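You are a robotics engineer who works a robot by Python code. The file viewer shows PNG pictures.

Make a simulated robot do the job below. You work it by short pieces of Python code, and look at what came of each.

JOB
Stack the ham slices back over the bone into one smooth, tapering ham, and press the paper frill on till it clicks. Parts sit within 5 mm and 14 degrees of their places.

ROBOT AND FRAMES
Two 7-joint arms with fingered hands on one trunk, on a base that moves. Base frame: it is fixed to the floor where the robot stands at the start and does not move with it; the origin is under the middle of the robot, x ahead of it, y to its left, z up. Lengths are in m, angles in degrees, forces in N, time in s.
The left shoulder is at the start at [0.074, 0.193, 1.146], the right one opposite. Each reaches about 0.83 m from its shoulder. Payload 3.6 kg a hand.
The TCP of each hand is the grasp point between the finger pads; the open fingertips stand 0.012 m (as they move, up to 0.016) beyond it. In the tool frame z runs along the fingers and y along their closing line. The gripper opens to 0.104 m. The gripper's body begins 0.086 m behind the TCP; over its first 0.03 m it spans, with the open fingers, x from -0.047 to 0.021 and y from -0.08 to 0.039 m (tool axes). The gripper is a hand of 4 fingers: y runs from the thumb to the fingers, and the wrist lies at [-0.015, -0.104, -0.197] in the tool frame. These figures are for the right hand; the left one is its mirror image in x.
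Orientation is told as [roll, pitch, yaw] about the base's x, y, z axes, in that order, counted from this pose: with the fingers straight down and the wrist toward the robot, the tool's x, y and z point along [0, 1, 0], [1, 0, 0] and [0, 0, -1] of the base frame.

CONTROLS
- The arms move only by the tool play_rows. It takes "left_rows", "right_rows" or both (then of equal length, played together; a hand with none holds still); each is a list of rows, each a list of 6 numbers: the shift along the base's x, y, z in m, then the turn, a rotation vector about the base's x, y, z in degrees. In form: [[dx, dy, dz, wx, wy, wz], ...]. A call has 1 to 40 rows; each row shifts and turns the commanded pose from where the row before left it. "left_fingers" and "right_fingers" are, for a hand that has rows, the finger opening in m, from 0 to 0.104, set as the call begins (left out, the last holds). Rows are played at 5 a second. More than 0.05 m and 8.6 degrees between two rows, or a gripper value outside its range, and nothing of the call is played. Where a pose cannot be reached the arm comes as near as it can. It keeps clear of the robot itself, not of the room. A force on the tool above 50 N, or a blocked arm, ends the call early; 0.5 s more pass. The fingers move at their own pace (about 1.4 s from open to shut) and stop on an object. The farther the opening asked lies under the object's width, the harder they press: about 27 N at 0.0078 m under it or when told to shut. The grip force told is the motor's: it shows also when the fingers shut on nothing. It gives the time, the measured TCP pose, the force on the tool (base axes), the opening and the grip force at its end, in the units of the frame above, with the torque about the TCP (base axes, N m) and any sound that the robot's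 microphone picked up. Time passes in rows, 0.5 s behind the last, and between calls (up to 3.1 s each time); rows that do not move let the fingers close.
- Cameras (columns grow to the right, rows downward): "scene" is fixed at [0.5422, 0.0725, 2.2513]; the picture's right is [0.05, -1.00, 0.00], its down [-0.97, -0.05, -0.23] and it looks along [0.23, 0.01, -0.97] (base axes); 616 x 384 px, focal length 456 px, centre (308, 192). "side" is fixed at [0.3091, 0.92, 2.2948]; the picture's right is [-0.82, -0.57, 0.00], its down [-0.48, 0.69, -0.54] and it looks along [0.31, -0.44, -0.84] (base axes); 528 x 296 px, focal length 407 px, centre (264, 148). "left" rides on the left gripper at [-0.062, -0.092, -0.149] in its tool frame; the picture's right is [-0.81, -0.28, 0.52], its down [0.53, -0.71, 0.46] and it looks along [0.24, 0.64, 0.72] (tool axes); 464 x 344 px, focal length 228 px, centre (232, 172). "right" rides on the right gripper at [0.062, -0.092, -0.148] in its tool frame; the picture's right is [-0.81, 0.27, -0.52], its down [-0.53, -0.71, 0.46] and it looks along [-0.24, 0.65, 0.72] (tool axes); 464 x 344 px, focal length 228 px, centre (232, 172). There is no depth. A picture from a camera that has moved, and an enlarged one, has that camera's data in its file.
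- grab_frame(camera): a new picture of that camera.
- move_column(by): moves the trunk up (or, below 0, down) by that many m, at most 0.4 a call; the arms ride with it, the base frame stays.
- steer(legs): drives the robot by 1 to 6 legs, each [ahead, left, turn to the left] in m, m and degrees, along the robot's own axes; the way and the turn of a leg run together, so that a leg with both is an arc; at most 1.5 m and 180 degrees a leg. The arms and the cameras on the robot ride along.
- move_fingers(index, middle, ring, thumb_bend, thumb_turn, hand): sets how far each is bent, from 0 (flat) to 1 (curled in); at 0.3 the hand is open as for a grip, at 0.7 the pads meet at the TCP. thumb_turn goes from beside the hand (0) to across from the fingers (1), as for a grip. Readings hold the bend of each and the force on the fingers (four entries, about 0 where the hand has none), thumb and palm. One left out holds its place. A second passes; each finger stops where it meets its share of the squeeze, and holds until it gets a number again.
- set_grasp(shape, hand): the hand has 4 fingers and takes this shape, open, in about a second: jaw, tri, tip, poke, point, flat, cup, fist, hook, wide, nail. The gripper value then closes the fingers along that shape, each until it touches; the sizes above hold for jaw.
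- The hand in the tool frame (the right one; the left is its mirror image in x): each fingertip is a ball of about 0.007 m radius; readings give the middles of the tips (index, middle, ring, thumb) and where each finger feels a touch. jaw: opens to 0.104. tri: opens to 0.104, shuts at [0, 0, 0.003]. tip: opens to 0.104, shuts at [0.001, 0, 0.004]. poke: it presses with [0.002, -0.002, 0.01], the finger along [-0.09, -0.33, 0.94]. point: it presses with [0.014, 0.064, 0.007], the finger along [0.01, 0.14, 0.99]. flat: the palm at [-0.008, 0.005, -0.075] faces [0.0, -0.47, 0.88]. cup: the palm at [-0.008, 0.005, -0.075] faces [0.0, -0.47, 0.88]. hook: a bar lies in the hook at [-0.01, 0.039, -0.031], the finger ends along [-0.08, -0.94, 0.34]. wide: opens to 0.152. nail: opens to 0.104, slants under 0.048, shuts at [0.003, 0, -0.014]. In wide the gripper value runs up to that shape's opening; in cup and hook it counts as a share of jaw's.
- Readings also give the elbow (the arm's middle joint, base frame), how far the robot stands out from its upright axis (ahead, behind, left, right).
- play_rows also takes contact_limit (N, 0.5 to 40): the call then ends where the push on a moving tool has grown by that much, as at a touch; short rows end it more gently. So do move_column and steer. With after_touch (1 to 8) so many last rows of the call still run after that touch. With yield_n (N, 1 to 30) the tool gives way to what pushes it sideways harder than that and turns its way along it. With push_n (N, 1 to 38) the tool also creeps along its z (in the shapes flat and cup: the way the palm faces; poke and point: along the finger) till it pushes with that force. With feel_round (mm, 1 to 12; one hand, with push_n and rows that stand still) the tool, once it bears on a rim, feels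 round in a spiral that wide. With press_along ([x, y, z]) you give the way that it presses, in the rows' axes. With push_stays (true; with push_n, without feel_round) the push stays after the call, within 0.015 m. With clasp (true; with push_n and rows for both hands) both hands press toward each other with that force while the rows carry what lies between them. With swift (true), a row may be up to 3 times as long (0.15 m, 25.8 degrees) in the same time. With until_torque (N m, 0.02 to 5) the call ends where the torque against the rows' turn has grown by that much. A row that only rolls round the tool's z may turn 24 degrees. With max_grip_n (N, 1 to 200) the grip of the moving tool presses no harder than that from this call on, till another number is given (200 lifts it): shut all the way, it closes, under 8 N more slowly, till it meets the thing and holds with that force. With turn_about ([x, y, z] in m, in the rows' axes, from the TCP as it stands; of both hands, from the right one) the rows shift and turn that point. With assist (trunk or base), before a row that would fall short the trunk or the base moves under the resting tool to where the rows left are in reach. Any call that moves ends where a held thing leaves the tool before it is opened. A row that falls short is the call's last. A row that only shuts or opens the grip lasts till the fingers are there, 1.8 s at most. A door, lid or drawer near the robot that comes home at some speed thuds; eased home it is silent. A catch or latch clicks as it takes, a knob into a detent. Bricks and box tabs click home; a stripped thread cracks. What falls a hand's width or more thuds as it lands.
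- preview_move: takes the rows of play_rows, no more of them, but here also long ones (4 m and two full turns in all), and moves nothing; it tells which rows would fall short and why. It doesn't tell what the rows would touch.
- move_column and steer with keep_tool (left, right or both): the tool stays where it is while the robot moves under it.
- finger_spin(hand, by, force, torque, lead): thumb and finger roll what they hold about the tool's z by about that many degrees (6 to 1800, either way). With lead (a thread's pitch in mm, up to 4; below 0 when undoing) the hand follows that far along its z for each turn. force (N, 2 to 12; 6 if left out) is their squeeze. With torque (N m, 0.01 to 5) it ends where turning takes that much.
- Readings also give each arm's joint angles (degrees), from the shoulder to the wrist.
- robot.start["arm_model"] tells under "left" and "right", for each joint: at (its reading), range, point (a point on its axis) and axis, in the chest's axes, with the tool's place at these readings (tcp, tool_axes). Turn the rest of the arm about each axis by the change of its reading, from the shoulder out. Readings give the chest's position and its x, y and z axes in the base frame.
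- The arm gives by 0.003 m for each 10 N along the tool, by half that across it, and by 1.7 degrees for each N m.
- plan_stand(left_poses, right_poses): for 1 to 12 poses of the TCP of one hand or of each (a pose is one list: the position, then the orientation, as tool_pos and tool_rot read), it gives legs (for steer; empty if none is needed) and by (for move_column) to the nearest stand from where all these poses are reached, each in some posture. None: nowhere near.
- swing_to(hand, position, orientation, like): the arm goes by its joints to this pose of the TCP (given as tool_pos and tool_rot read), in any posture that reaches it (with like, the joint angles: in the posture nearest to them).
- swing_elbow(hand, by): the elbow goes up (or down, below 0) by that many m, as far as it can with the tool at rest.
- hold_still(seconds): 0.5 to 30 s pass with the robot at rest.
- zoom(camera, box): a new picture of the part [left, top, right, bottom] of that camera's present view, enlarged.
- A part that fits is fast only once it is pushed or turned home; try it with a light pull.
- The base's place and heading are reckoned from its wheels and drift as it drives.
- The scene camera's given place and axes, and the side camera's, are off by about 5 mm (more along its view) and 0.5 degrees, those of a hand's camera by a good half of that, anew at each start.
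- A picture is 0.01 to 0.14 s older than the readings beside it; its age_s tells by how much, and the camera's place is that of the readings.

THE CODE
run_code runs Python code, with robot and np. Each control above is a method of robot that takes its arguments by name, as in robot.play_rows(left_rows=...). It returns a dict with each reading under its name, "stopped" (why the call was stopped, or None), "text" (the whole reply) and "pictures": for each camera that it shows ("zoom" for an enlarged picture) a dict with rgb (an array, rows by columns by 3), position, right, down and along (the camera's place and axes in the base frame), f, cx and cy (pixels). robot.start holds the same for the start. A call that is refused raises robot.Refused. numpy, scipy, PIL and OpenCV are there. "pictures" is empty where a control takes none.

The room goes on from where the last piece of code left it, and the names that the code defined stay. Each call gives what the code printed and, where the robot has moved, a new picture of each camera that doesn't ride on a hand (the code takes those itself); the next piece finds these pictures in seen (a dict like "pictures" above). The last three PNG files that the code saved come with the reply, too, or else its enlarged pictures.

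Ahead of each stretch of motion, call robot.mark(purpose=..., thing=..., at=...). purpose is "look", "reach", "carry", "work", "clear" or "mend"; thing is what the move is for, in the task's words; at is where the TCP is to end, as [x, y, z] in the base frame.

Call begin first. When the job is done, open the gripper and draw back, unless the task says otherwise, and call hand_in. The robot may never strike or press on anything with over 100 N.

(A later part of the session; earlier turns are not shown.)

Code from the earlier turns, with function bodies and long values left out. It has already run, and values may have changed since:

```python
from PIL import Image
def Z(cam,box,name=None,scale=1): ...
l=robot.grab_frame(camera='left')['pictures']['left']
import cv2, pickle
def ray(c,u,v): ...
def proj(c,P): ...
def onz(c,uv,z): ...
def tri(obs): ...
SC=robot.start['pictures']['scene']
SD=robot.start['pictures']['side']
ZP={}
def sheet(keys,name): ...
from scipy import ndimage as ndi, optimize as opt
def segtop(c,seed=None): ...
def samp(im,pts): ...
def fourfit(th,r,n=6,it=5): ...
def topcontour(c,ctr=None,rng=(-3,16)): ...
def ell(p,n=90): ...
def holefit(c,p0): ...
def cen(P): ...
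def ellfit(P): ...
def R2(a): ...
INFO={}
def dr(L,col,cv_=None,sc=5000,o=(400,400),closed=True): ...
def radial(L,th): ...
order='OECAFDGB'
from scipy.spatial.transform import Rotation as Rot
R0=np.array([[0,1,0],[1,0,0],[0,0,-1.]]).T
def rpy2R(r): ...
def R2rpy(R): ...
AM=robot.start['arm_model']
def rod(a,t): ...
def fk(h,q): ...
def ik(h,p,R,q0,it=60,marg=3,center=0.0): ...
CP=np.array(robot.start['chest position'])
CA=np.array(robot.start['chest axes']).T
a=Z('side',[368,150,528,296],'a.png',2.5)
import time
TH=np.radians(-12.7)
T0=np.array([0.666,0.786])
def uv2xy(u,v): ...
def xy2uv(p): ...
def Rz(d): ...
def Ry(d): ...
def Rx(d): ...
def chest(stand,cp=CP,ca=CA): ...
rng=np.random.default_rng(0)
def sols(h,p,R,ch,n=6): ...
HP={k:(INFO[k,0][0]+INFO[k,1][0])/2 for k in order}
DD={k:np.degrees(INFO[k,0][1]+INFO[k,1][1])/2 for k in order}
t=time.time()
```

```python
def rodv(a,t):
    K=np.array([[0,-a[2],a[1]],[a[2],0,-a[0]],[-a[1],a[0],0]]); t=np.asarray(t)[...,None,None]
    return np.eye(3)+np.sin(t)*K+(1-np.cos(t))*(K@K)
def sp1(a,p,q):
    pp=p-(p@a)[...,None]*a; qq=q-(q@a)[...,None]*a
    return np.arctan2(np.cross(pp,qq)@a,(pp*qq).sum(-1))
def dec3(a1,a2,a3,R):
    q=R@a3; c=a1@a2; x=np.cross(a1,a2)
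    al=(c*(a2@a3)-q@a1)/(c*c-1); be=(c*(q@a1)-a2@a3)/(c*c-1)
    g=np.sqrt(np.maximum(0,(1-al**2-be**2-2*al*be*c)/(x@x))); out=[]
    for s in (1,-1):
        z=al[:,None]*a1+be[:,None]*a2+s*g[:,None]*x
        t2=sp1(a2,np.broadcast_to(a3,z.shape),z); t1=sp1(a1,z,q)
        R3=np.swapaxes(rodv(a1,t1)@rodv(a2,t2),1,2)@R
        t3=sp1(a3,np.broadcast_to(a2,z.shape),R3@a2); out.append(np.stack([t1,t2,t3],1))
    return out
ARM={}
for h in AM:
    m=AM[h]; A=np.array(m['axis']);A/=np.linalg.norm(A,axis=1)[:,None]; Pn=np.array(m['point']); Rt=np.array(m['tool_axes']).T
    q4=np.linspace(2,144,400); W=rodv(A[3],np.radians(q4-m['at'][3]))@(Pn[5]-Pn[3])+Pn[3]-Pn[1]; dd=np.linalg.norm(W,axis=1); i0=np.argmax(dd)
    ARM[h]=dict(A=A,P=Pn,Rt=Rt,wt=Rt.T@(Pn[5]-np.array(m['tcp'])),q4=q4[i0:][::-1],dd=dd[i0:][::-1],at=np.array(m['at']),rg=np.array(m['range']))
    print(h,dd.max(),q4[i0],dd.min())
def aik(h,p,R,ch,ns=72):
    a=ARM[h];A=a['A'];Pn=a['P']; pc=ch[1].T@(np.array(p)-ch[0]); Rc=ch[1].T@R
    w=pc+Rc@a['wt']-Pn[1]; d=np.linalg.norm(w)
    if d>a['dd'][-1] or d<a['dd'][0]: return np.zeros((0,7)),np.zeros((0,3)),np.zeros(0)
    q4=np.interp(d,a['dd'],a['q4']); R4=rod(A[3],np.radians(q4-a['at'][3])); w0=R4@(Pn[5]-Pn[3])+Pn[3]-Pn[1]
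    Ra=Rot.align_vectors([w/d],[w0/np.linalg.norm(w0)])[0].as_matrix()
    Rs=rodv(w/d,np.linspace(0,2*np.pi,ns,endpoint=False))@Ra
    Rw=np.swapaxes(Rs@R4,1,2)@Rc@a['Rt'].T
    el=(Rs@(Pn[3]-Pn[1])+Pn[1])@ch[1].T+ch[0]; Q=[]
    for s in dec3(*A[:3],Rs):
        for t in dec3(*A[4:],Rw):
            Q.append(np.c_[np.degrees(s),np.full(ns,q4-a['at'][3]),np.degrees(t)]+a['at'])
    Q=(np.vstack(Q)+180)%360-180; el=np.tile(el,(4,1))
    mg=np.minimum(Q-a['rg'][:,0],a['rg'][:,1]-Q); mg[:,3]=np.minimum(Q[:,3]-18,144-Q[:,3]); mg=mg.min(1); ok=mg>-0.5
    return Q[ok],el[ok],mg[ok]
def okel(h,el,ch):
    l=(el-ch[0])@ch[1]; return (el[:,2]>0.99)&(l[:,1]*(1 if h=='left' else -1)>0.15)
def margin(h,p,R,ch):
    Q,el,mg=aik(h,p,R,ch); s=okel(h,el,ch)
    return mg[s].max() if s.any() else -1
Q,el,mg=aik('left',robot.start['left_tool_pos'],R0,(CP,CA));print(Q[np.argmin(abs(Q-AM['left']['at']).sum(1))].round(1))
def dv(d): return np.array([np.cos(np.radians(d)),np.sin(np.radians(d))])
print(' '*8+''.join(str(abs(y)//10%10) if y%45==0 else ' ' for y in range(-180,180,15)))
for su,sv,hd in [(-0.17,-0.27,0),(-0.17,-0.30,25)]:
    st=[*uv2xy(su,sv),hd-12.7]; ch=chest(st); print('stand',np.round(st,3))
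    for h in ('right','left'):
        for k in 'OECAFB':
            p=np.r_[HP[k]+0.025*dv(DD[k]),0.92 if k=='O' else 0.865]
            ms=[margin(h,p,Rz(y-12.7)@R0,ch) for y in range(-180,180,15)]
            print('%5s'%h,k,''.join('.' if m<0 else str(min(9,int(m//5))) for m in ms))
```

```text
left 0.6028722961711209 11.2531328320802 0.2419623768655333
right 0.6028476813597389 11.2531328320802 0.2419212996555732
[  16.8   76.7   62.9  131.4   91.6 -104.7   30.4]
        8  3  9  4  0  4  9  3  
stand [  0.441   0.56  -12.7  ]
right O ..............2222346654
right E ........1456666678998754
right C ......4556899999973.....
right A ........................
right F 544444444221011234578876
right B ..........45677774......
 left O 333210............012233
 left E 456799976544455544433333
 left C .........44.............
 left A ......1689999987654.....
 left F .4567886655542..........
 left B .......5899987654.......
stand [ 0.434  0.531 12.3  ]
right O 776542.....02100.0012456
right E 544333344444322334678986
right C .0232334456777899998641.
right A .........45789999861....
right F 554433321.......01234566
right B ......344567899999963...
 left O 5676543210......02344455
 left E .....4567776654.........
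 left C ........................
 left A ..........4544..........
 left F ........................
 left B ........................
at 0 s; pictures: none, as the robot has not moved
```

```python
ZTAB=0.859; THK={k:0.012 for k in 'ECAFDG'};THK['B']=0.026
ZB={};z=0.9003
for k in order[1:]: ZB[k]=z; z+=THK[k]
def gripR(h,d,tilt,extra=0):
    # d: heading from hole to the broad end. index side faces the hole; the hand leans away from it
    yaw=d+(90 if h=='right' else -90)+extra
    ax=np.r_[dv(d+90),0]
    return rod(ax,np.radians(tilt))@Rz(yaw)@R0
def opt_margin(h,k,ch,tilt,extra,off):
    m=margin(h,np.r_[HP[k]+off*dv(DD[k]),0.865],gripR(h,DD[k],tilt,extra),ch)
    if m<0: return m
    for z in (ZB[k]+0.006,1.05):
        m=min(m,margin(h,np.r_[HP['O']+off*dv(DD['O']),z],gripR(h,DD['O'],tilt,extra),ch))
        if m<0: return m
    return m
t=time.time(); res=[]
for su in (-0.16,-0.2,-0.25):
  for sv in (-0.45,-0.4,-0.35,-0.3,-0.25,-0.2,-0.15,-0.1,-0.05,0,0.05):
    for hd in (-45,-30,-15,0,15,30):
        st=[*uv2xy(su,sv),hd-12.7]; ch=chest(st)
        ms=[[opt_margin(h,k,ch,12,0,0.028) for h in ('right','left')] for k in 'ECAF']
        res.append((sum(min(max(m),10)-(10 if max(m)<0 else 0) for m in ms),su,sv,hd,np.round(ms).tolist()))
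res.sort(reverse=True)
for r in res[:25]: print(r)
print(time.time()-t)
```

```text
(np.float64(38.83983280681619), -0.16, -0.05, -45, [[-1.0, 11.0], [-1.0, 11.0], [-1.0, 9.0], [4.0, 11.0]])
(np.float64(33.90469121864888), -0.16, -0.35, 30, [[12.0, -1.0], [4.0, -1.0], [11.0, -1.0], [11.0, -1.0]])
(19, -0.16, -0.4, 30, [[10.0, -1.0], [-1.0, -1.0], [13.0, -1.0], [13.0, -1.0]])
(19, -0.16, -0.4, 0, [[-1.0, 15.0], [-1.0, 15.0], [-1.0, -1.0], [-1.0, 14.0]])
(19, -0.16, -0.45, 0, [[-1.0, 13.0], [-1.0, 13.0], [-1.0, -1.0], [-1.0, 13.0]])
(19, -0.2, 0, -45, [[-1.0, 26.0], [-1.0, 25.0], [-1.0, -1.0], [12.0, -1.0]])
(19, -0.2, -0.05, -45, [[-1.0, 18.0], [-1.0, 17.0], [-1.0, -1.0], [11.0, 15.0]])
(19, -0.2, -0.15, -30, [[-1.0, 15.0], [-1.0, 15.0], [-1.0, -1.0], [12.0, 11.0]])
(19, -0.2, -0.2, -15, [[11.0, 19.0], [-1.0, 19.0], [-1.0, -1.0], [10.0, -1.0]])
(19, -0.2, -0.3, 15, [[12.0, 13.0], [-1.0, -1.0], [12.0, -1.0], [11.0, -1.0]])
(19, -0.2, -0.3, -15, [[-1.0, 14.0], [-1.0, 14.0], [-1.0, -1.0], [-1.0, 14.0]])
(19, -0.2, -0.35, 30, [[13.0, -1.0], [-1.0, -1.0], [12.0, -1.0], [12.0, -1.0]])
(19, -0.2, -0.35, -15, [[-1.0, 13.0], [-1.0, 13.0], [-1.0, -1.0], [-1.0, 13.0]])
(19, -0.2, -0.4, 30, [[18.0, -1.0], [-1.0, -1.0], [18.0, -1.0], [18.0, -1.0]])
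(19, -0.2, -0.4, 0, [[-1.0, 12.0], [-1.0, 12.0], [-1.0, -1.0], [-1.0, 12.0]])
(19, -0.2, -0.4, -15, [[-1.0, 14.0], [-1.0, 14.0], [-1.0, -1.0], [-1.0, 13.0]])
(19, -0.2, -0.45, 30, [[17.0, -1.0], [-1.0, -1.0], [16.0, -1.0], [19.0, -1.0]])
(19, -0.2, -0.45, 0, [[-1.0, 12.0], [-1.0, 12.0], [-1.0, -1.0], [-1.0, 12.0]])
(19, -0.2, -0.45, -15, [[-1.0, 14.0], [-1.0, 14.0], [-1.0, -1.0], [-1.0, 14.0]])
(19, -0.25, -0.05, -45, [[-1.0, 24.0], [-1.0, 24.0], [-1.0, -1.0], [-1.0, 14.0]])
(19, -0.25, -0.1, -45, [[-1.0, 20.0], [-1.0, 19.0], [-1.0, -1.0], [-1.0, 17.0]])
(19, -0.25, -0.15, -30, [[-1.0, 19.0], [-1.0, 19.0], [-1.0, -1.0], [9.0, 14.0]])
(19, -0.25, -0.15, -45, [[-1.0, 15.0], [-1.0, 14.0], [-1.0, -1.0], [-1.0, 14.0]])
(19, -0.25, -0.2, -15, [[-1.0, 16.0], [-1.0, 12.0], [-1.0, -1.0], [18.0, -1.0]])
(19, -0.25, -0.2, -30, [[-1.0, 20.0], [-1.0, 20.0], [-1.0, -1.0], [-1.0, 19.0]])
4.157593488693237
at 0 s; pictures: none, as the robot has not moved
```

```python
S=robot.start
for d in ([0.40,-0.2,-0.28],[0.46,-0.2,-0.28],[0.50,-0.2,-0.28],[0.56,-0.2,-0.28],[0.62,-0.2,-0.28],[0.4,-0.2,0.3],[0.2,-0.2,0.5]):
    r=robot.preview_move(right_rows=[d+[0,0,0]]); print(d,r['text'],'|',{k:v for k,v in r.items() if k not in('text','pictures')})
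a=Z('scene',[255,75,365,200],'a.png',2);b=Z('side',[190,30,320,170],'b.png',2)
print(a['f'],a['cx'],a['cy'],b['f'],b['cx'],b['cy'])
```

```text
[0.4, -0.2, -0.28] every row is in reach
right fingertips at the last pose, as now bent (base frame): [[0.811, -0.158, 0.866], [0.812, -0.175, 0.865], [0.812, -0.192, 0.869], [0.694, -0.164, 0.867]] | {'stopped': None, 'every row is in reach': '', 'right fingertips at the last pose, as now bent (base frame)': [[0.811, -0.158, 0.866], [0.812, -0.175, 0.865], [0.812, -0.192, 0.869], [0.694, -0.164, 0.867]]}
[0.46, -0.2, -0.28] right hand would fall short: row 1 (row 1: the arm is stretched; short by 0.043 m and 0.0 degrees; the last pose is in reach with the trunk moved by -0.25 m; with assist the robot looks for a place from which the rows are in reach)
right fingertips at the last pose, as now bent (base frame): [[0.871, -0.158, 0.866], [0.872, -0.175, 0.865], [0.872, -0.192, 0.869], [0.754, -0.164, 0.867]] | {'stopped': None, 'right hand would fall short': 'row 1 (row 1: the arm is stretched; short by 0.043 m and 0.0 degrees; the last pose is in reach with the trunk moved by -0.25 m; with assist the robot looks for a place from which the rows are in reach)', 'right fingertips at the last pose, as now bent (base frame)': [[0.871, -0.158, 0.866], [0.872, -0.175, 0.865], [0.872, -0.192, 0.869], [0.754, -0.164, 0.867]]}
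[0.5, -0.2, -0.28] right hand would fall short: row 1 (row 1: the arm is stretched; short by 0.09 m and 0.0 degrees; no clear posture reaches the last pose from here; it does with the base 0.1 m ahead and 0.0 to the left and the trunk moved by -0.15; with assist the robot looks for a place from which the rows are in reach)
right fingertips at the last pose, as now bent (base frame): [[0.911, -0.158, 0.866], [0.912, -0.175, 0.865], [0.912, -0.192, 0.869], [0.794, -0.164, 0.867]] | {'stopped': None, 'right hand would fall short': 'row 1 (row 1: the arm is stretched; short by 0.09 m and 0.0 degrees; no clear posture reaches the last pose from here; it does with the base 0.1 m ahead and 0.0 to the left and the trunk moved by -0.15; with assist the robot looks for a place from which the rows are in reach)', 'right fingertips at the last pose, as now bent (base frame)': [[0.911, -0.158, 0.866], [0.912, -0.175, 0.865], [0.912, -0.192, 0.869], [0.794, -0.164, 0.867]]}
[0.56, -0.2, -0.28] right hand would fall short: row 1 (row 1: the arm is stretched; short by 0.159 m and 0.0 degrees; no clear posture reaches the last pose from here; it does with the base 0.2 m ahead and 0.0 to the left; with assist the robot looks for a place from which the rows are in reach)
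right fingertips at the last pose, as now bent (base frame): [[0.971, -0.158, 0.866], [0.972, -0.175, 0.865], [0.972, -0.192, 0.869], [0.854, -0.164, 0.867]] | {'stopped': None, 'right hand would fall short': 'row 1 (row 1: the arm is stretched; short by 0.159 m and 0.0 degrees; no clear posture reaches the last pose from here; it does with the base 0.2 m ahead and 0.0 to the left; with assist the robot looks for a place from which the rows are in reach)', 'right fingertips at the last pose, as now bent (base frame)': [[0.971, -0.158, 0.866], [0.972, -0.175, 0.865], [0.972, -0.192, 0.869], [0.854, -0.164, 0.867]]}
[0.62, -0.2, -0.28] right hand would fall short: row 1 (row 1: the arm is stretched; short by 0.225 m and 0.0 degrees; no clear posture reaches the last pose from here; it does with the base 0.3 m ahead and 0.0 to the left; with assist the robot looks for a place from which the rows are in reach)
right fingertips at the last pose, as now bent (base frame): [[1.031, -0.158, 0.866], [1.032, -0.175, 0.865], [1.032, -0.192, 0.869], [0.914, -0.164, 0.867]] | {'stopped': None, 'right hand would fall short': 'row 1 (row 1: the arm is stretched; short by 0.225 m and 0.0 degrees; no clear posture reaches the last pose from here; it does with the base 0.3 m ahead and 0.0 to the left; with assist the robot looks for a place from which the rows are in reach)', 'right fingertips at the last pose, as now bent (base frame)': [[1.031, -0.158, 0.866], [1.032, -0.175, 0.865], [1.032, -0.192, 0.869], [0.914, -0.164, 0.867]]}
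[0.4, -0.2, 0.3] right hand would fall short: row 1 (row 1: the arm is stretched; short by 0.177 m and 0.0 degrees; no clear posture reaches the last pose from here; it does with the base 0.2 m ahead and 0.0 to the left and the trunk moved by 0.15; with assist the robot looks for a place from which the rows are in reach)
right fingertips at the last pose, as now bent (base frame): [[0.811, -0.158, 1.446], [0.812, -0.175, 1.445], [0.812, -0.192, 1.449], [0.694, -0.164, 1.447]] | {'stopped': None, 'right hand would fall short': 'row 1 (row 1: the arm is stretched; short by 0.177 m and 0.0 degrees; no clear posture reaches the last pose from here; it does with the base 0.2 m ahead and 0.0 to the left and the trunk moved by 0.15; with assist the robot looks for a place from which the rows are in reach)', 'right fingertips at the last pose, as now bent (base frame)': [[0.811, -0.158, 1.446], [0.812, -0.175, 1.445], [0.812, -0.192, 1.449], [0.694, -0.164, 1.447]]}
[0.2, -0.2, 0.5] right hand would fall short: row 1 (row 1: joint 1, 6 at its end (1 is at the shoulder); short by 0.271 m and 0.0 degrees; no clear posture reaches the last pose from here; with assist the robot looks for a place from which the rows are in reach)
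right fingertips at the last pose, as now bent (base frame): [[0.611, -0.158, 1.646], [0.612, -0.175, 1.645], [0.612, -0.192, 1.649], [0.494, -0.164, 1.647]] | {'stopped': None, 'right hand would fall short': 'row 1 (row 1: joint 1, 6 at its end (1 is at the shoulder); short by 0.271 m and 0.0 degrees; no clear posture reaches the last pose from here; with assist the robot looks for a place from which the rows are in reach)', 'right fingertips at the last pose, as now bent (base frame)': [[0.611, -0.158, 1.646], [0.612, -0.175, 1.645], [0.612, -0.192, 1.649], [0.494, -0.164, 1.647]]}
1401.6 301.9 359.4 859.7 283.0 249.5
at 0 s; pictures: scene, side, a.png, b.png
```

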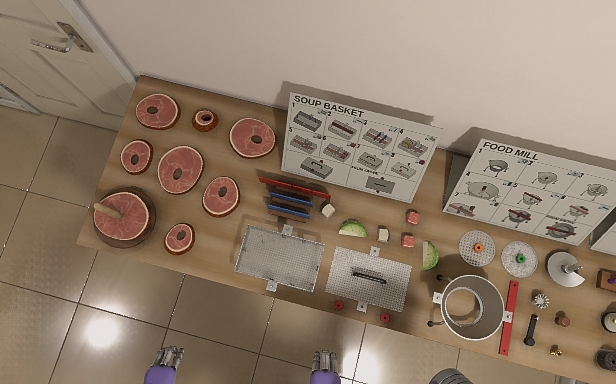

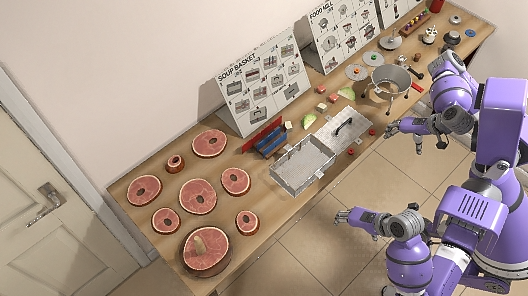

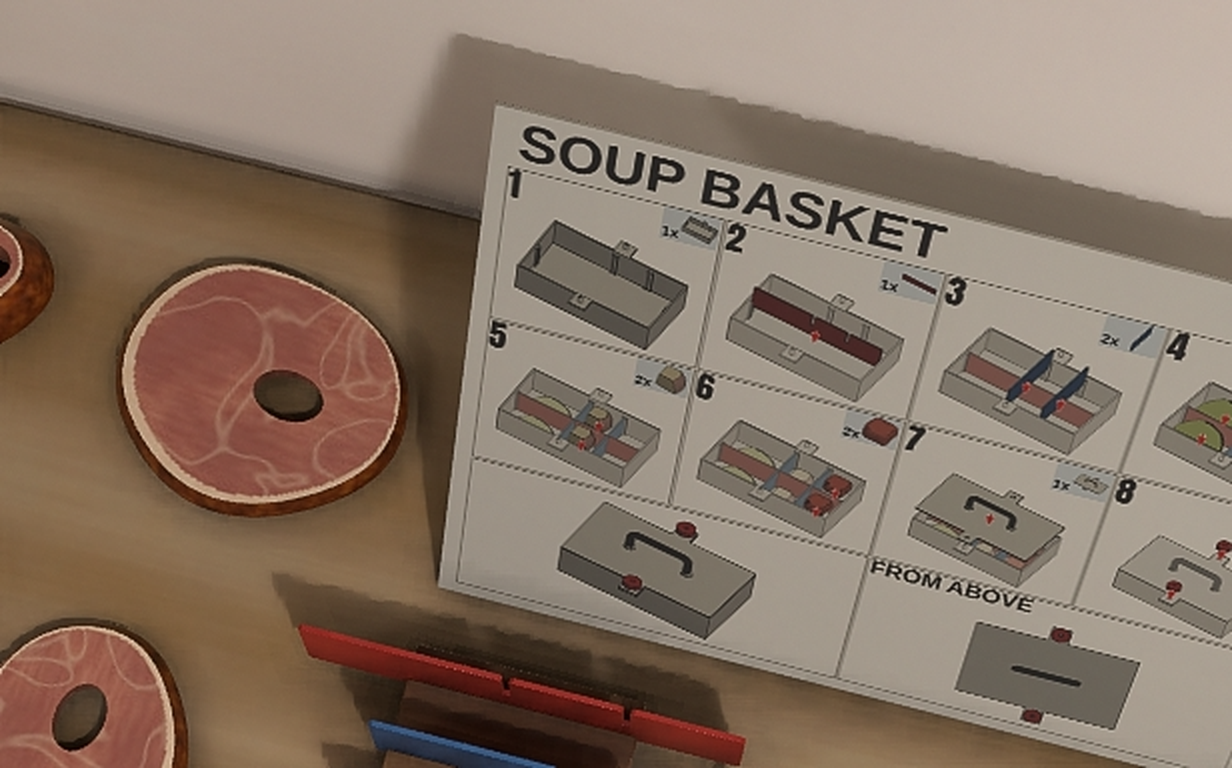

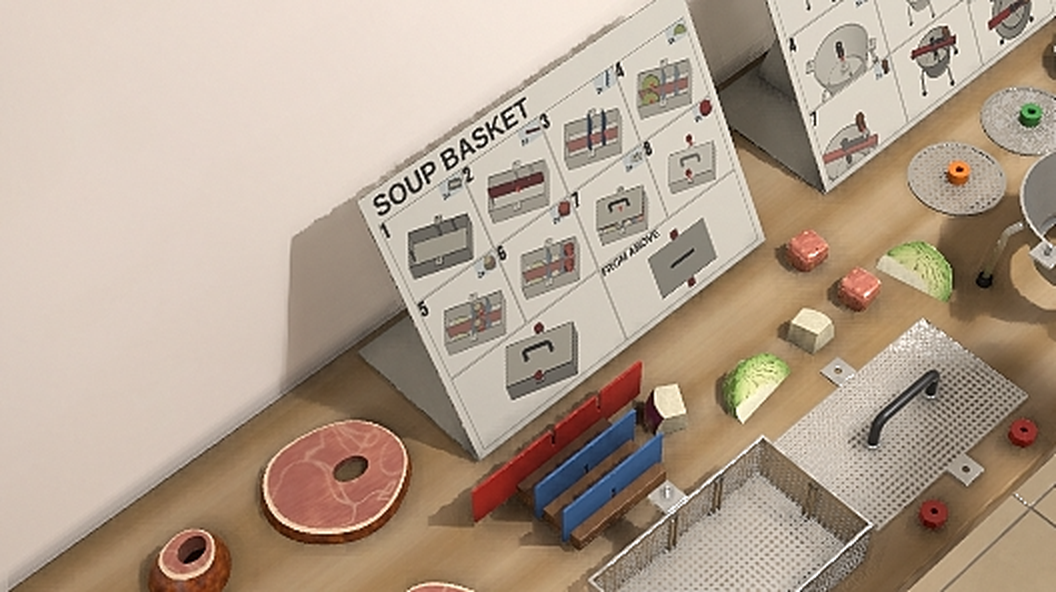

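```python
for nm,p,q in [('sign TL',(495,105),(358,198)),('sign BL',(439,586),(479,459)),('red L top',(300,626),(473,490))]:
    P,e=tri([(a,p[0]/2,p[1]/2),(b,q[0]/2,q[1]/2)]); print(nm,P.round(3),xy2uv(P).round(3),np.round(e,4))
print('table back',[xy2uv(p).round(3) for p in onz(a,[(0,49),(478/2,218/2)],0.859)])
print({k:xy2uv(HP[k]).round(3) for k in order})
print('basket',[ (tri([(SC,*p),(SD,*q)])[0].round(3)) for p,q in [((248,224),(269,166)),((235,270),(295,197))]])
```

```text
sign TL [1.072 0.147 1.134] [ 0.536 -0.534] [0.0014 0.0014]
sign BL [0.93  0.177 0.869] [ 0.391 -0.536] [0.0022 0.0022]
red L top [0.889 0.239 0.927] [ 0.338 -0.485] [0.0027 0.0027]
table back [array([ 0.593, -0.229]), array([ 0.596, -0.496])]
{'O': array([ 0.116, -0.101]), 'E': array([ 0.291, -0.227]), 'C': array([ 0.468, -0.433]), 'A': array([ 0.472, -0.076]), 'F': array([ 0.275, -0.382]), 'D': array([ 0.299, -0.081]), 'G': array([ 0.11 , -0.303]), 'B': array([ 0.489, -0.259])}
basket [array([0.744, 0.258, 0.933]), array([0.607, 0.291, 0.882])]
at 0 s; pictures: none, as the robot has not moved
```

```python
res=[]
for su in (-0.10,-0.13,-0.16,-0.19,-0.22):
  for sv in np.arange(-0.45,0.0,0.025):
    for hd in range(-30,31,5):
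        st=[*uv2xy(su,sv),hd-12.7]; ch=chest(st)
        mc=opt_margin('left','C',ch,12,0,0.028); ma=opt_margin('right','A',ch,12,0,0.026)
        res.append((round(min(mc,ma),1),round(mc,1),round(ma,1),su,round(sv,3),hd))
res.sort(reverse=True)
for r in res[:12]: print([float(x) for x in r])
print('C best');
for r in sorted(res,key=lambda r:-r[1])[:8]: print([float(x) for x in r])
print('A best');
for r in sorted(res,key=lambda r:-r[2])[:8]: print([float(x) for x in r])
for su in (-0.16,-0.19,-0.22):
    print(su)
    for hd in range(-30,31,5):
        print('%4d'%hd,' '.join(''.join('.' if m<0 else str(min(9,int(m//3))) for m in r[1:3]) for r in sorted([r for r in res if r[3]==su and r[5]==hd],key=lambda r:-r[4])))
```

```text
[-1.0, 23.7, -1.0, -0.19, -0.1, -25.0]
[-1.0, 23.4, -1.0, -0.13, -0.025, -30.0]
[-1.0, 23.4, -1.0, -0.19, -0.075, -30.0]
[-1.0, 23.3, -1.0, -0.19, -0.125, -20.0]
[-1.0, 22.9, -1.0, -0.16, -0.05, -30.0]
[-1.0, 22.7, -1.0, -0.16, -0.075, -25.0]
[-1.0, 22.7, -1.0, -0.16, -0.1, -20.0]
[-1.0, 22.6, -1.0, -0.13, -0.05, -25.0]
[-1.0, 22.3, -1.0, -0.22, -0.1, -30.0]
[-1.0, 21.4, -1.0, -0.19, -0.15, -15.0]
[-1.0, 21.2, -1.0, -0.22, -0.125, -30.0]
[-1.0, 20.9, -1.0, -0.22, -0.125, -25.0]
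C best
[-1.0, 23.7, -1.0, -0.19, -0.1, -25.0]
[-1.0, 23.4, -1.0, -0.13, -0.025, -30.0]
[-1.0, 23.4, -1.0, -0.19, -0.075, -30.0]
[-1.0, 23.3, -1.0, -0.19, -0.125, -20.0]
[-1.0, 22.9, -1.0, -0.16, -0.05, -30.0]
[-1.0, 22.7, -1.0, -0.16, -0.075, -25.0]
[-1.0, 22.7, -1.0, -0.16, -0.1, -20.0]
[-1.0, 22.6, -1.0, -0.13, -0.05, -25.0]
A best
[-1.0, -1.0, 20.3, -0.22, -0.35, 20.0]
[-1.0, -1.0, 20.2, -0.22, -0.375, 25.0]
[-1.0, -1.0, 19.4, -0.19, -0.375, 25.0]
[-1.0, -1.0, 18.7, -0.22, -0.325, 15.0]
[-1.0, -1.0, 18.5, -0.22, -0.4, 30.0]
[-1.0, -1.0, 18.3, -0.19, -0.35, 20.0]
[-1.0, -1.0, 17.9, -0.19, -0.425, 30.0]
[-1.0, -1.0, 17.8, -0.22, -0.375, 30.0]
-0.16
 -30 6. 7. 6. 4. 3. 2. 1. 0. .. .. .. .. .. .. .. .. 0. 1.
 -25 .. .. 7. 6. 4. 3. 2. 1. 1. 0. 0. .. .. .. .. 0. 0. 1.
 -20 .. .. .. 7. 6. 5. 4. 3. 2. 1. 1. 0. 0. 0. 0. 1. 1. 2.
 -15 .. .. .. .. .. 6. 5. 4. 3. 2. 2. 1. 1. 1. 1. 1. 2. 2.
 -10 .. .. .. .. .. .. 6. 5. 4. 4. 3. 3. 2. 2. 2. 2. 3. 3.
  -5 .. .. .. .. .. .. .. .0 6. 5. 4. 4. 3. 3. 3. 3. 4. 4.
   0 .. .. .. .. .. .. .. .. .0 6. 5. 4. 4. 4. 4. 4. 4. 4.
   5 .. .. .. .. .. .. .. .. .. .1 .. 4. 4. 3. 3. 4. 4. 4.
  10 .. .. .. .. .. .. .. .. .. .0 .0 .. .. 3. 3. 3. 3. 3.
  15 .. .. .. .. .. .. .. .. .. .. .1 .1 .. .. .. 3. 2. 2.
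  20 .. .. .. .. .. .. .. .. .. .. .0 .2 .2 .. .. .. .. 2.
  25 .. .. .. .. .. .. .. .. .. .. .. .1 .3 .4 .. .. .. ..
  30 .. .. .. .. .. .. .. .. .. .. .. .0 .2 .3 .5 .3 .. ..
-0.19
 -30 .. 6. 7. 6. 5. 4. 3. 2. 1. 1. 1. 0. 0. 1. 1. 1. 2. 3.
 -25 .. .. 6. 7. 6. 5. 4. 3. 3. 2. 2. 1. 1. 1. 1. 2. 2. 3.
 -20 .. .. .. .. 7. 6. 5. 5. 4. 3. 3. 2. 2. 2. 2. 3. 3. 4.
 -15 .. .. .. .. .. 7. 6. 6. 5. 4. 4. 3. 3. 3. 3. 3. 4. 4.
 -10 .. .. .. .. .. .. .. 6. 6. 5. 5. 5. 4. 4. 4. 4. 4. 4.
  -5 .. .. .. .. .. .. .. .. 5. 5. 4. 4. 4. 5. 4. 4. 4. 4.
   0 .. .. .. .. .. .. .. .0 .1 .. 5. 4. 3. 4. 4. 4. 4. 4.
   5 .. .. .. .. .. .. .. .. .0 .2 .4 .. 4. 3. 3. 3. 3. 3.
  10 .. .. .. .. .. .. .. .. .. .1 .3 .4 .. .. 3. 2. 2. 2.
  15 .. .. .. .. .. .. .. .. .. .0 .2 .3 .5 .. .. .. 2. 2.
  20 .. .. .. .. .. .. .. .. .. .. .1 .2 .4 .6 .0 .. .. ..
  25 .. .. .. .. .. .. .. .. .. .. .. .1 .3 .5 .6 .4 .. ..
  30 .. .. .. .. .. .. .. .. .. .. .. .0 .2 .4 .5 .5 .5 .1
-0.22
 -30 .. .. 5. 7. 7. 6. 5. 4. 3. 3. 3. 2. 2. 3. 3. 3. 4. 5.
 -25 .. .. .. 4. 6. 6. 6. 5. 5. 4. 4. 3. 3. 3. 4. 4. 4. 5.
 -20 .. .. .. .. .. 6. 5. 5. 6. 5. 5. 4. 4. 4. 4. 4. 4. 4.
 -15 .. .. .. .. .. .. 6. 5. 5. 5. 5. 5. 5. 5. 5. 5. 4. 4.
 -10 .. .. .. .. .. .. .. .. 5. 4. 4. 4. 4. 4. 4. 4. 4. 4.
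  -5 .. .. .. .. .. .. .. .. .. .. 4. 3. 3. 3. 4. 4. 4. 4.
   0 .. .. .. .. .. .. .0 .1 .. .. .. 3. 3. 3. 3. 3. 3. 3.
   5 .. .. .. .. .. .. .. .0 .1 .3 .. .. .. 3. 2. 2. 2. 2.
  10 .. .. .. .. .. .. .. .. .0 .2 .3 .. .. .. .. .. 2. 1.
  15 .. .. .. .. .. .. .. .. .. .1 .2 .4 .6 .. .. .. .. ..
  20 .. .. .. .. .. .. .. .. .. .0 .1 .3 .5 .6 .. .. .. ..
  25 .. .. .. .. .. .. .. .. .. .. .0 .2 .3 .5 .6 .4 .. ..
  30 .. .. .. .. .. .. .. .. .. .. .. .1 .2 .4 .5 .6 .5 ..
at 0 s; pictures: none, as the robot has not moved
```

```python
thm=np.linspace(-np.pi,np.pi,120,endpoint=False); cs=np.c_[np.cos(thm),np.sin(thm)]
MOD={k:cs*((radial(INFO[k,0][2],thm)+radial(INFO[k,1][2],thm))/2)[:,None] for k in order}
HAX={'E':(39.0,27.2),'C':(38.05,26.55),'A':(37.05,26.1),'F':(36,25.7),'D':(35.05,25.3),'G':(34.05,24.7),'B':(33.1,23.9)}
HMOD={k:cs[::3]*np.array(v)/2000 for k,v in HAX.items()}
def corr(c,dp,w,Rt=None,T=None):
    d=dict(c); 
    if Rt is not None: dp=Rt@dp; w=Rt@w
    R=Rot.from_rotvec(w).as_matrix(); M=np.array([c['right'],c['down'],c['along']],float).T
    U,_,V=np.linalg.svd(M); M=R@U@V; p=np.array(c['position'])+dp
    if T is not None: M=T[0]@M; p=T[0]@p+T[1]
    d['position']=p; d['right'],d['down'],d['along']=M.T; return d
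def edges(c,W,kind,w,im=None):
    """W: closed CCW 3D curve; returns idx, observed px, normals"""
    rgb=cv2.GaussianBlur(c['rgb'].astype(np.float32),(0,0),0.7); H,Wd=rgb.shape[:2]
    front=(W-c['position'])@c['along']>0.03
    P=proj(c,W); t=np.roll(P,-1,0)-np.roll(P,1,0); N=np.c_[t[:,1],-t[:,0]]; N/=np.linalg.norm(N,axis=1)[:,None]
    if ((P-P.mean(0))*N).sum()<0: N=-N
    s=np.arange(-w,w+.01,0.25); Q=P[:,None]+N[:,None]*s[None,:,None]-.5
    ins=front&(P[:,0]>w+3)&(P[:,0]<Wd-w-3)&(P[:,1]>w+3)&(P[:,1]<H-w-3)
    if kind=='top': g=-(rgb[...,1]+rgb[...,2])/2
    else: g=rgb[...,0]
    d=np.gradient(samp(g,Q),axis=1)*4; j=np.argmax(d,1); st=d.max(1); E=P+N*s[j][:,None]
    ok=ins&(j>0)&(j<len(s)-1)
    pxmm=c['f']/np.median((W-c['position'])@c['along'])/1000
    col=lambda X:np.stack([samp(rgb[...,i],X-.5) for i in range(3)],1)
    if kind=='top':
        a=col(E-N*max(1.2,0.7*pxmm)); ok&=(st>10)&(a[:,0]-a[:,2]>18)&(a[:,0]>a[:,1])&(a[:,1]>a[:,2])
        Wi=W.mean(0)+(W-W.mean(0))*(1-0.008/np.linalg.norm(W-W.mean(0),axis=1))[:,None]; m=col(proj(c,Wi)+E-P); ok&=(m[:,0]-m[:,1]>22)&(m[:,1]-m[:,2]<0.75*(m[:,0]-m[:,1]))
    else:
        m=col(E+N*2.5); ok&=(st>5)&(m[:,0]-m[:,1]>22)&(m[:,1]-m[:,2]<0.75*(m[:,0]-m[:,1]))
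    return np.where(ok)[0],E[ok],N[ok]
PAR={};PRI={}
def par(n,v,s): PAR[n]=np.array(v,float);PRI[n]=(np.array(v,float),np.array(s,float)*np.ones(len(v)))
a5=np.radians(0.5)
par('scene',[0]*6,[.004,.004,.007]+[a5*.7]*3);par('side',[0]*6,[.005,.005,.006]+[a5*.7]*3)
for h in('left','right'): par(h,[0]*6,[.0025]*3+[a5*.45]*3)
par('zt',[0.871],[.03]);par('sc',[1],[.03]);par('dz',[0.0293,0.0145],[.003,.001])
for k in order: par(k,[*HP[k],np.radians(DD[k])],[.05,.05,.2])
def ztop(k,P): return P['zt'][0]+(P['dz'][0] if k=='O' else P['dz'][1] if k=='B' else 0)
def curve(k,kind,P):
    L=(MOD if kind=='top' else HMOD)[k]*P['sc'][0]; x=P[k]
    return np.c_[L@R2(x[2]).T+x[:2],np.full(len(L),ztop(k,P))]
def drift(s,P):
    if s is None or s not in P: return None
    x=P[s]; R=rod(np.array([0,0,1.]),x[2]); c0=np.array([0.85,0.5,0]); return R,c0-R@c0+[x[0],x[1],0]
def camof(o,P):
    x=P[o['cam']]; c=corr(o['pic'],x[:3],x[3:],o.get('Rt'),drift(o.get('stand'),P))
    if 'nu' in o: n=P[o['nu']]; c=corr(c,n[:3],n[3:])
    return c
OBS=[];EXTRA=[]
def assoc(o,wmm):
    c=camof(o,PAR); o['m']=[]
    for k in o['keys']:
        for kind in (('top','hole') if k!='O' else ('top',)):
            W=curve(k,kind,PAR); dist=np.median((W-c['position'])@c['along'])
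            if dist<0.05: continue
            pxmm=c['f']/dist/1000
            i,E,N=edges(c,W,kind,max(2,wmm*pxmm))
            if len(i)>8: o['m'].append((k,kind,i,E,N))
def solve(free=None,obs=None):
    names=free or list(PAR); sz=[len(PAR[n]) for n in names]; obs=OBS if obs is None else obs
    sg=np.concatenate([PRI[n][1] for n in names]); x0=np.concatenate([PRI[n][0] for n in names])
    def un(y):
        P=dict(PAR); x=x0+y*sg; j=0
        for n,s in zip(names,sz): P[n]=x[j:j+s]; j+=s
        return P
    def f(y):
        P=un(y); r=[y]; cache={}
        for o in obs:
            c=camof(o,P)
            for k,kind,i,E,N in o['m']:
                if (k,kind) not in cache: cache[k,kind]=curve(k,kind,P)
                e=((proj(c,cache[k,kind][i])-E)*N).sum(1); e=np.sign(e)*np.sqrt(np.log1p((e/.6)**2))*.6
                r.append(e/1.5)
        for g in EXTRA: r.append(g(P))
        return np.concatenate(r)
    r=opt.least_squares(f,(np.concatenate([PAR[n] for n in names])-x0)/sg,max_nfev=25); PAR.update(un(r.x))
    cov=np.linalg.inv(r.jac.T@r.jac); sd=np.sqrt(np.diag(cov))*sg; j=0; global SDV; SDV={}
    for n,s in zip(names,sz): SDV[n]=sd[j:j+s]; j+=s
def report(obs=None):
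    for o in (obs or OBS):
        c=camof(o,PAR); print(o['cam'],[(k+kind[0],len(i),round(float(np.median(abs(((proj(c,curve(k,kind,PAR)[i])-E)*N).sum(1)))),2)) for k,kind,i,E,N in o['m']])
def overlay(o,sc=2):
    c=camof(o,PAR); im=cv2.resize(c['rgb'],None,fx=sc,fy=sc,interpolation=cv2.INTER_CUBIC)
    for k in o['keys']:
        for kind in (('top','hole') if k!='O' else ('top',)):
            W=curve(k,kind,PAR)
            if ((W-c['position'])@c['along']).min()<0.03: continue
            for p in proj(c,W): cv2.circle(im,(int(p[0]*sc),int(p[1]*sc)),1,(0,255,0),-1)
    for k,kind,i,E,N in o.get('m',[]):
        for p in E: cv2.circle(im,(int(p[0]*sc),int(p[1]*sc)),1,(0,0,255),-1)
    return im
for k in order:
    for i,cn in enumerate(('scene','side')): OBS.append(dict(cam=cn,pic=ZP[k][i],keys=k))
par('nuL0',[0]*6,[.0008]*3+[.002]*3);par('nuR0',[0]*6,[.0008]*3+[.002]*3)
oL=dict(cam='left',pic=Z('left',[135,30,265,127]),keys='ECAFB',Rt=rpy2R(S['left_tool_rot']),nu='nuL0')
oR=dict(cam='right',pic=Z('right',[5,0,125,89]),keys='EGF',Rt=rpy2R(S['right_tool_rot']),nu='nuR0')
oR2=dict(cam='right',pic=Z('right',[95,0,215,89]),keys='CF',Rt=rpy2R(S['right_tool_rot']),nu='nuR0')
for o in OBS: assoc(o,7)
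solve()
for o in OBS: assoc(o,1.5)
solve()
Image.fromarray(np.vstack([overlay(o,1.5) for o in (oL,oR,oR2)])).save('a.png')
```

```text
at 0 s; pictures: a.png
```

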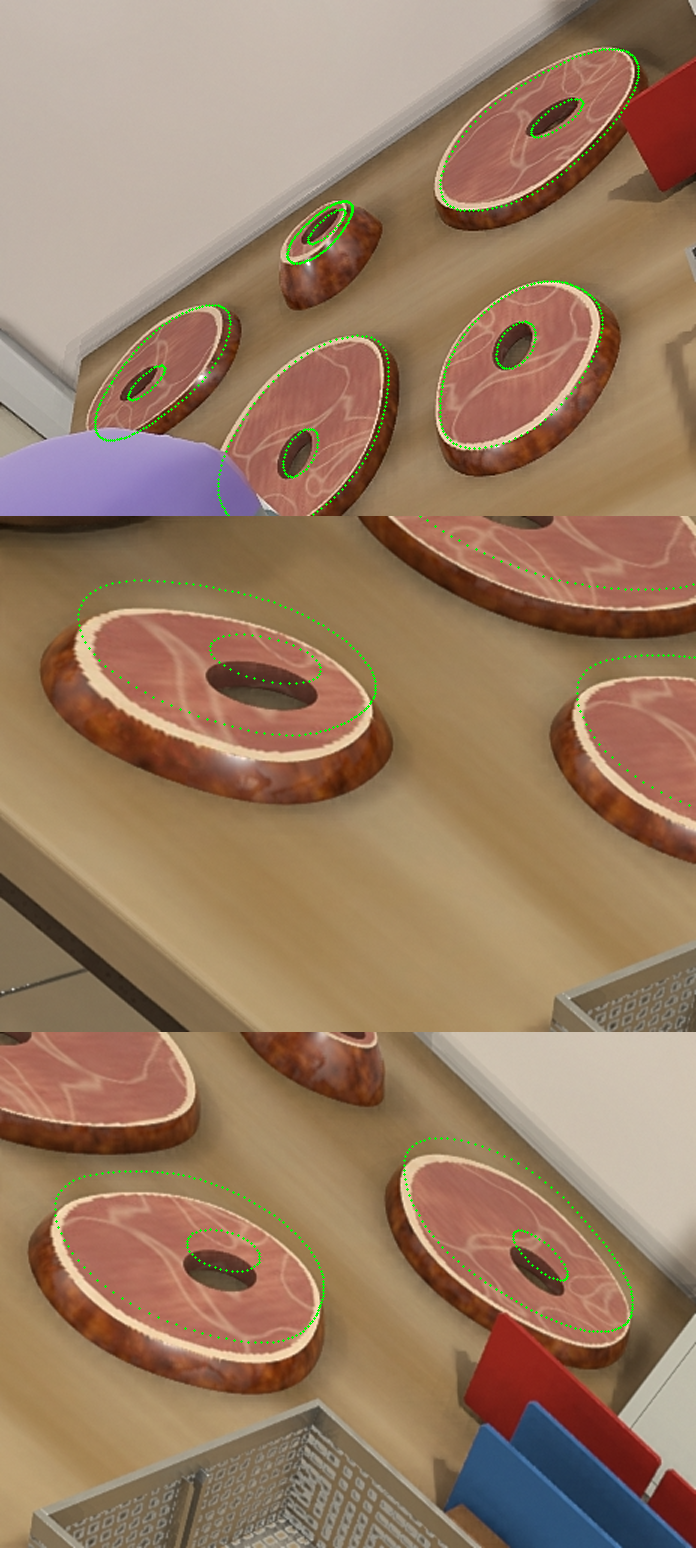

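```python
def assoc(o,wmm,search=0):
    c=camof(o,PAR); o['m']=[]
    for k in o['keys']:
        c2=c; W=curve(k,'top',PAR); dist=np.median((W-c['position'])@c['along'])
        if dist<0.05: continue
        pxmm=c['f']/dist/1000
        if search:
            rgb=cv2.GaussianBlur(c['rgb'].astype(np.float32),(0,0),1.2); g=(rgb[...,1]+rgb[...,2])/2
            P=proj(c,W); t=np.roll(P,-1,0)-np.roll(P,1,0); N=np.c_[t[:,1],-t[:,0]]; N/=np.linalg.norm(N,axis=1)[:,None]
            if ((P-P.mean(0))*N).sum()<0: N=-N
            r=int(search*pxmm); sh=np.array([(i,j) for i in range(-r,r+1) for j in range(-r,r+1)])
            Q=P[None]+sh[:,None]-.5; sc=np.clip(samp(g,Q-1.5*N)-samp(g,Q+1.5*N),-20,50).sum(1); b=sh[np.argmax(sc)]
            c2=dict(c,cx=c['cx']+b[0],cy=c['cy']+b[1])
        for kind in (('top','hole') if k!='O' else ('top',)):
            i,E,N=edges(c2,curve(k,kind,PAR),kind,max(2,wmm*pxmm))
            if len(i)>8: o['m'].append((k,kind,i,E,N))
oR['keys']='G';oL['keys']='ECAFB'
for o in (oL,oR,oR2): assoc(o,2,15); OBS.append(o)
solve()
for o in OBS: assoc(o,1.5)
solve(); report(OBS[-3:])
def show(ns):
    for n in ns: print(n,(PAR[n]).round(4),'+-',SDV.get(n,np.zeros(1)).round(4))
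show(PAR)
```

```text
left [('Et', 72, 0.06), ('Eh', 40, 0.08), ('Ct', 120, 0.24), ('Ch', 40, 0.01), ('At', 93, 0.25), ('Ah', 40, 0.05), ('Ft', 119, 0.24), ('Fh', 40, 0.04), ('Bt', 119, 0.23), ('Bh', 40, 0.04)]
right [('Gt', 119, 0.14), ('Gh', 40, 0.13)]
right [('Ct', 120, 0.23), ('Ch', 40, 0.05), ('Ft', 120, 0.14), ('Fh', 40, 0.13)]
scene [-0.0044 -0.0034  0.0042  0.0021  0.0012  0.0045] +- [0.0026 0.0023 0.0038 0.0014 0.0017 0.0024]
side [-0.0016  0.0014 -0.0026 -0.0001  0.0003  0.0036] +- [0.0026 0.0032 0.0041 0.0013 0.0012 0.0024]
left [ 0.0002  0.0011  0.0019  0.0049 -0.0022  0.0024] +- [0.0018 0.0017 0.002  0.002  0.0019 0.0026]
right [ 0.0007  0.0011 -0.0018 -0.0005  0.0031  0.0004] +- [0.0019 0.0018 0.0019 0.0021 0.0022 0.0027]
zt [0.8706] +- [0.0029]
sc [1.001] +- [0.0039]
dz [0.0319 0.0139] +- [0.0004 0.0002]
O [ 0.7514  0.6643 -1.7737] +- [0.0027 0.0025 0.0073]
E [ 0.8954  0.5041 -0.3127] +- [0.003  0.0024 0.006 ]
C [1.024  0.2646 1.2316] +- [0.0034 0.0024 0.0068]
A [ 1.1052  0.6119 -1.6312] +- [0.0038 0.0029 0.0076]
F [0.8465 0.3562 2.8122] +- [0.0028 0.0022 0.0067]
D [ 0.9351  0.6453 -0.0859] +- [0.0032 0.0027 0.0088]
G [0.7031 0.469  2.5895] +- [0.0024 0.0021 0.0087]
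B [1.0832 0.4301 1.6268] +- [0.0036 0.0026 0.0163]
nuL0 [ 0.0001  0.     -0.0002 -0.0006  0.0013 -0.0006] +- [0.0008 0.0008 0.0008 0.0018 0.0018 0.0019]
nuR0 [ 0.0001  0.0001  0.0002  0.0008 -0.0001 -0.0001] +- [0.0008 0.0008 0.0008 0.0018 0.0018 0.0019]
at 0 s; pictures: none, as the robot has not moved
```

```python
for uv in [(530/2,520/2),(533/2,507/2),(500/2,374/2)]: p=onz(l,uv,0)[0]; print('leg foot',p.round(3),xy2uv(p).round(3))
kz=dict(SD,f=824.4,cx=-7.2,cy=-4.1)
for z in (0.1,0.2,0.3,0.4,0.5,0.6): print(z,onz(kz,[(578/2.5,720/2.5),(600/2.5,690/2.5),(790/2.5,342/2.5),(790/2.5,430/2.5),(1150/2.5,700/2.5)],z)[:,:2].round(2).tolist())
def track(h,poses,ch,q0=None,step=14):
    """best worst-case joint margin over continuous paths"""
    prev=None
    for n,(p,R) in enumerate(poses):
        Q,el,mg=aik(h,p,R,ch,120); s=okel(h,el,ch); Q,el,mg=Q[s],el[s],mg[s]
        if not len(Q): return -1,n,None
        if prev is None:
            val=np.where(abs(Q-q0).max(1)<15,99.,-9) if q0 is not None else mg.copy(); hist=[(Q,el,None)]
        else:
            D=abs(Q[:,None]-prev[0][None]).max(2); V=np.where(D<step,prev[1][None]-D*1e-3,-9); j=V.argmax(1); val=np.minimum(V.max(1),mg if n>3 or q0 is None else 99); hist.append((Q,el,j))
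        if val.max()<-5: return -2,n,None
        prev=(Q,val)
    i=val.argmax(); path=[]
    for Q,el,j in hist[::-1]:
        path.append(np.r_[Q[i],el[i]]); i=j[i] if j is not None else 0
    return val.max(),len(poses),np.array(path[::-1])
def lerp_poses(way,n=25):
    out=[]
    for a,b in zip(way[:-1],way[1:]):
        for t in np.linspace(0,1,n,endpoint=False): 
            w=np.array(a)*(1-t)+np.array(b)*t; out.append((w[:3],w[3:]))
    out.append((np.array(way[-1][:3]),np.array(way[-1][3:]))); return out
def gp(k,off,z,d=None,tilt=12): 
    x=PAR[k]; d0=np.degrees(x[2]); return [*(x[:2]+off*dv(d0)),z,d0 if d is None else d,tilt]
for stuv in [(-0.2,-0.22,-12),(-0.2,-0.27,-12),(-0.2,-0.25,-15),(-0.21,-0.26,-15)]:
    st=[*uv2xy(*stuv[:2]),stuv[2]-12.7]; ch=chest(st); p0=np.array([st[0],st[1],0])+Rz(st[2])@S['left_tool_pos']
    way=[[*p0,st[2]+90,0],gp('E',.028,.93),gp('E',.028,.86),gp('E',.028,1.06),gp('O',.028,1.06),gp('O',.028,.90),gp('O',.028,1.06),gp('C',.028,.98),gp('C',.028,.86),gp('C',.028,1.0),gp('O',.028,1.06),gp('O',.028,.91)]
    ps=[(p,gripR('left',a[0],a[1])) for p,a in lerp_poses(way,30)]
    m,n,path=track('left',ps,ch,np.array(S['left_joint angles'])); print(stuv,np.round(st,3),m,n)
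    if path is not None: print(np.c_[path[::30,:7].round(),path[::30,9].round(2)])
```

```text
leg foot [0.674 0.744 0.   ] [ 0.017 -0.04 ]
leg foot [0.702 0.721 0.   ] [ 0.05  -0.055]
leg foot [1.161 0.655 0.   ] [ 0.512 -0.019]
0.1 [[0.1, 0.15], [0.09, 0.11], [0.08, -0.37], [0.04, -0.27], [-0.38, -0.21]]
0.2 [[0.1, 0.18], [0.1, 0.14], [0.09, -0.31], [0.05, -0.22], [-0.35, -0.16]]
0.3 [[0.11, 0.22], [0.11, 0.18], [0.1, -0.25], [0.06, -0.16], [-0.32, -0.1]]
0.4 [[0.12, 0.25], [0.12, 0.22], [0.11, -0.19], [0.08, -0.11], [-0.29, -0.05]]
0.5 [[0.13, 0.29], [0.13, 0.26], [0.12, -0.13], [0.09, -0.05], [-0.26, -0.0]]
0.6 [[0.14, 0.32], [0.14, 0.29], [0.13, -0.08], [0.1, 0.0], [-0.23, 0.05]]
(-0.2, -0.22, -12) [  0.423   0.615 -24.7  ] 11.260953977276337 331
[[  26.     75.     55.    131.     91.   -108.     30.      1.09]
 [  91.     36.    -49.     87.     97.    -89.    -35.      1.03]
 [  81.     34.    -46.     85.     90.    -86.    -42.      0.99]
 [ 115.     39.    -64.     84.    115.    -89.    -30.      1.14]
 [ 142.     45.    -95.    121.    146.   -102.    -84.      1.23]
 [ 103.     46.    -82.    123.    116.   -102.    -82.      1.08]
 [ 142.     45.    -95.    121.    146.   -102.    -84.      1.23]
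 [ 102.      3.    -50.     63.     32.    -82.     52.      1.07]
 [  86.     -2.    -41.     60.     16.    -72.     47.      0.99]
 [ 105.      3.    -51.     63.     34.    -83.     53.      1.08]
 [ 142.     45.    -95.    121.    146.   -102.    -84.      1.23]
 [ 106.     46.    -83.    124.    118.   -102.    -81.      1.09]]
(-0.2, -0.27, -12) [  0.412   0.567 -24.7  ] 11.868248308305466 331
[[  26.     75.     55.    131.     91.   -108.     30.      1.09]
 [  87.     42.    -43.     89.     99.    -92.    -39.      1.03]
 [  77.     39.    -40.     87.     92.    -90.    -46.      0.99]
 [ 113.     46.    -60.     86.    116.    -93.    -33.      1.13]
 [ 155.     53.   -110.    124.    147.   -103.    -93.      1.26]
 [ 111.     56.    -91.    127.    117.   -100.    -90.      1.11]
 [ 155.     53.   -110.    124.    147.   -103.    -93.      1.26]
 [ 104.     15.    -58.     73.     42.    -80.     57.      1.08]
 [  87.     10.    -49.     70.     27.    -72.     51.      0.99]
 [ 107.     15.    -60.     73.     45.    -81.     57.      1.09]
 [ 155.     53.   -110.    124.    147.   -103.    -93.      1.26]
 [ 114.     56.    -93.    127.    119.   -100.    -90.      1.12]]
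(-0.2, -0.25, -15) [  0.416   0.586 -27.7  ] 11.83712384503985 331
[[  26.     75.     55.    131.     91.   -108.     30.      1.09]
 [  83.     42.    -39.     92.     96.    -93.    -36.      1.02]
 [  78.     42.    -42.     89.     94.    -86.    -43.      1.  ]
 [ 115.     49.    -64.     88.    118.    -89.    -32.      1.14]
 [ 152.     55.   -106.    125.    147.   -102.    -88.      1.25]
 [ 106.     57.    -86.    128.    117.   -100.    -86.      1.1 ]
 [ 152.     55.   -106.    125.    147.   -102.    -88.      1.25]
 [ 104.     16.    -58.     74.     41.    -81.     59.      1.08]
 [  87.     12.    -49.     71.     26.    -73.     53.      0.99]
 [ 107.     16.    -59.     73.     44.    -82.     59.      1.09]
 [ 152.     55.   -106.    125.    147.   -102.    -88.      1.25]
 [ 109.     57.    -88.    128.    119.   -100.    -85.      1.11]]
(-0.21, -0.26, -15) [  0.404   0.579 -27.7  ] 11.395517516882817 331
[[  26.     75.     55.    131.     91.   -108.     30.      1.09]
 [  85.     43.    -41.     89.     98.    -93.    -39.      1.03]
 [  76.     40.    -38.     86.     91.    -90.    -45.      0.99]
 [ 112.     48.    -59.     86.    115.    -93.    -33.      1.13]
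 [ 155.     56.   -110.    124.    147.   -103.    -92.      1.25]
 [ 109.     58.    -89.    127.    117.   -100.    -89.      1.11]
 [ 155.     56.   -110.    124.    147.   -103.    -92.      1.25]
 [ 104.     17.    -57.     72.     41.    -80.     56.      1.08]
 [  87.     12.    -47.     69.     26.    -72.     51.      0.99]
 [ 107.     17.    -58.     72.     44.    -81.     57.      1.09]
 [ 155.     56.   -110.    124.    147.   -103.    -92.      1.25]
 [ 112.     58.    -91.    127.    119.   -100.    -89.      1.12]]
at 0 s; pictures: none, as the robot has not moved
```

```python
def segdist(a,b,p):
    t=np.clip(((p-a)@(b-a))/((b-a)@(b-a)),0,1); return np.linalg.norm(p-(a+t[:,None]*(b-a)),axis=1).min()
def clear(h,q,ch):
    _,_,pts,_=fk(h,q); W=pts@ch[1].T+ch[0]; bone=np.array([[*PAR['O'][:2],z] for z in (0.95,0.98,1.0,1.02)])
    return min(segdist(W[1],W[3],bone)-0.06,segdist(W[3],W[5],bone)-0.065)-0.012,W[3]
def simulate(h,ps,ch,q0):
    q=np.array(q0,float); out=[]
    for p,R in ps:
        q,ok=ik(h,ch[1].T@(p-ch[0]),ch[1].T@R,q,marg=1); c,el=clear(h,q,ch); out.append(np.r_[q,el[2],c,ok])
    return np.array(out)
np.set_printoptions(suppress=True,linewidth=170)
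for by in (0,0.08,0.14):
  cp=CP+[-0.28*by,0,by]; ca=Ry(29.8-90*by)
  for stuv in [(-0.21,-0.29,-12),(-0.17,-0.33,-5)]:
    st=[*uv2xy(*stuv[:2]),stuv[2]-12.7]; ch=chest(st,cp,ca); p0=np.array([st[0],st[1],by])+Rz(st[2])@S['left_tool_pos']
    way=[[*p0,st[2]+90,0],gp('E',.028,.93),gp('E',.028,.86),gp('E',.028,1.06),gp('O',.028,1.06),gp('O',.028,.90),gp('O',.028,1.06),gp('C',.028,1.0),gp('C',.028,.86),gp('C',.028,1.0),gp('O',.028,1.06),gp('O',.028,.91)]
    ps=[(p,gripR('left',a[0],a[1])) for p,a in lerp_poses(way,20)]
    o=simulate('left',ps,ch,S['left_joint angles']); print(by,stuv,'best margin',round(track('left',ps,ch,step=20)[0]),'ok',o[:,9].mean().round(2),'minclear',o[:,8].min().round(3),'elbow z',o[::20,7].round(2),'j4',o[:,3].min().round(),'j6',o[:,5].min().round())
  best=[]
  for su in (-0.15,-0.18,-0.21):
    for sv in np.arange(-0.45,-0.2,0.025):
      for hd in range(0,41,5):
        ch=chest([*uv2xy(su,sv),hd-12.7],cp,ca); best.append((round(float(min(opt_margin('right',k,ch,12,0,0.026) for k in 'AF'))),su,round(float(sv),3),hd))
  print(sorted(best,reverse=True)[:5])
```

```text
0 (-0.21, -0.29, -12) best margin 10 ok 0.8 minclear 0.042 elbow z [1.1  1.21 1.18 1.27 1.26 1.2  1.26 1.15 1.12 1.21 1.19 1.13] j4 82.0 j6 -114.0
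0 (-0.17, -0.33, -5) best margin 9 ok 0.8 minclear 0.041 elbow z [1.1  1.22 1.18 1.27 1.26 1.2  1.26 1.2  1.12 1.22 1.2  1.13] j4 89.0 j6 -114.0
[(20, -0.21, -0.375, 20), (19, -0.18, -0.375, 25), (19, -0.18, -0.45, 35), (19, -0.21, -0.35, 20), (19, -0.21, -0.375, 25)]
0.08 (-0.21, -0.29, -12) best margin 14 ok 0.79 minclear 0.065 elbow z [1.19 1.25 1.22 1.33 1.35 1.28 1.35 1.23 1.22 1.23 1.24 1.22] j4 69.0 j6 -108.0
0.08 (-0.17, -0.33, -5) best margin 14 ok 0.79 minclear 0.064 elbow z [1.19 1.25 1.22 1.33 1.34 1.27 1.34 1.23 1.22 1.23 1.25 1.22] j4 75.0 j6 -109.0
[(21, -0.18, -0.45, 40), (20, -0.15, -0.4, 35), (20, -0.15, -0.425, 40), (20, -0.18, -0.375, 25), (20, -0.18, -0.4, 30)]
0.14 (-0.21, -0.29, -12) best margin -1 ok 0.62 minclear 0.073 elbow z [1.26 1.3  1.3  1.36 1.4  1.31 1.4  1.31 1.31 1.31 1.33 1.3 ] j4 68.0 j6 -98.0
0.14 (-0.17, -0.33, -5) best margin 15 ok 0.63 minclear 0.072 elbow z [1.26 1.3  1.3  1.37 1.39 1.3  1.39 1.31 1.31 1.31 1.33 1.3 ] j4 74.0 j6 -98.0
[(22, -0.15, -0.425, 40), (21, -0.15, -0.4, 40), (20, -0.15, -0.375, 35), (20, -0.15, -0.375, 30), (20, -0.15, -0.4, 35)]
at 0 s; pictures: none, as the robot has not moved
```

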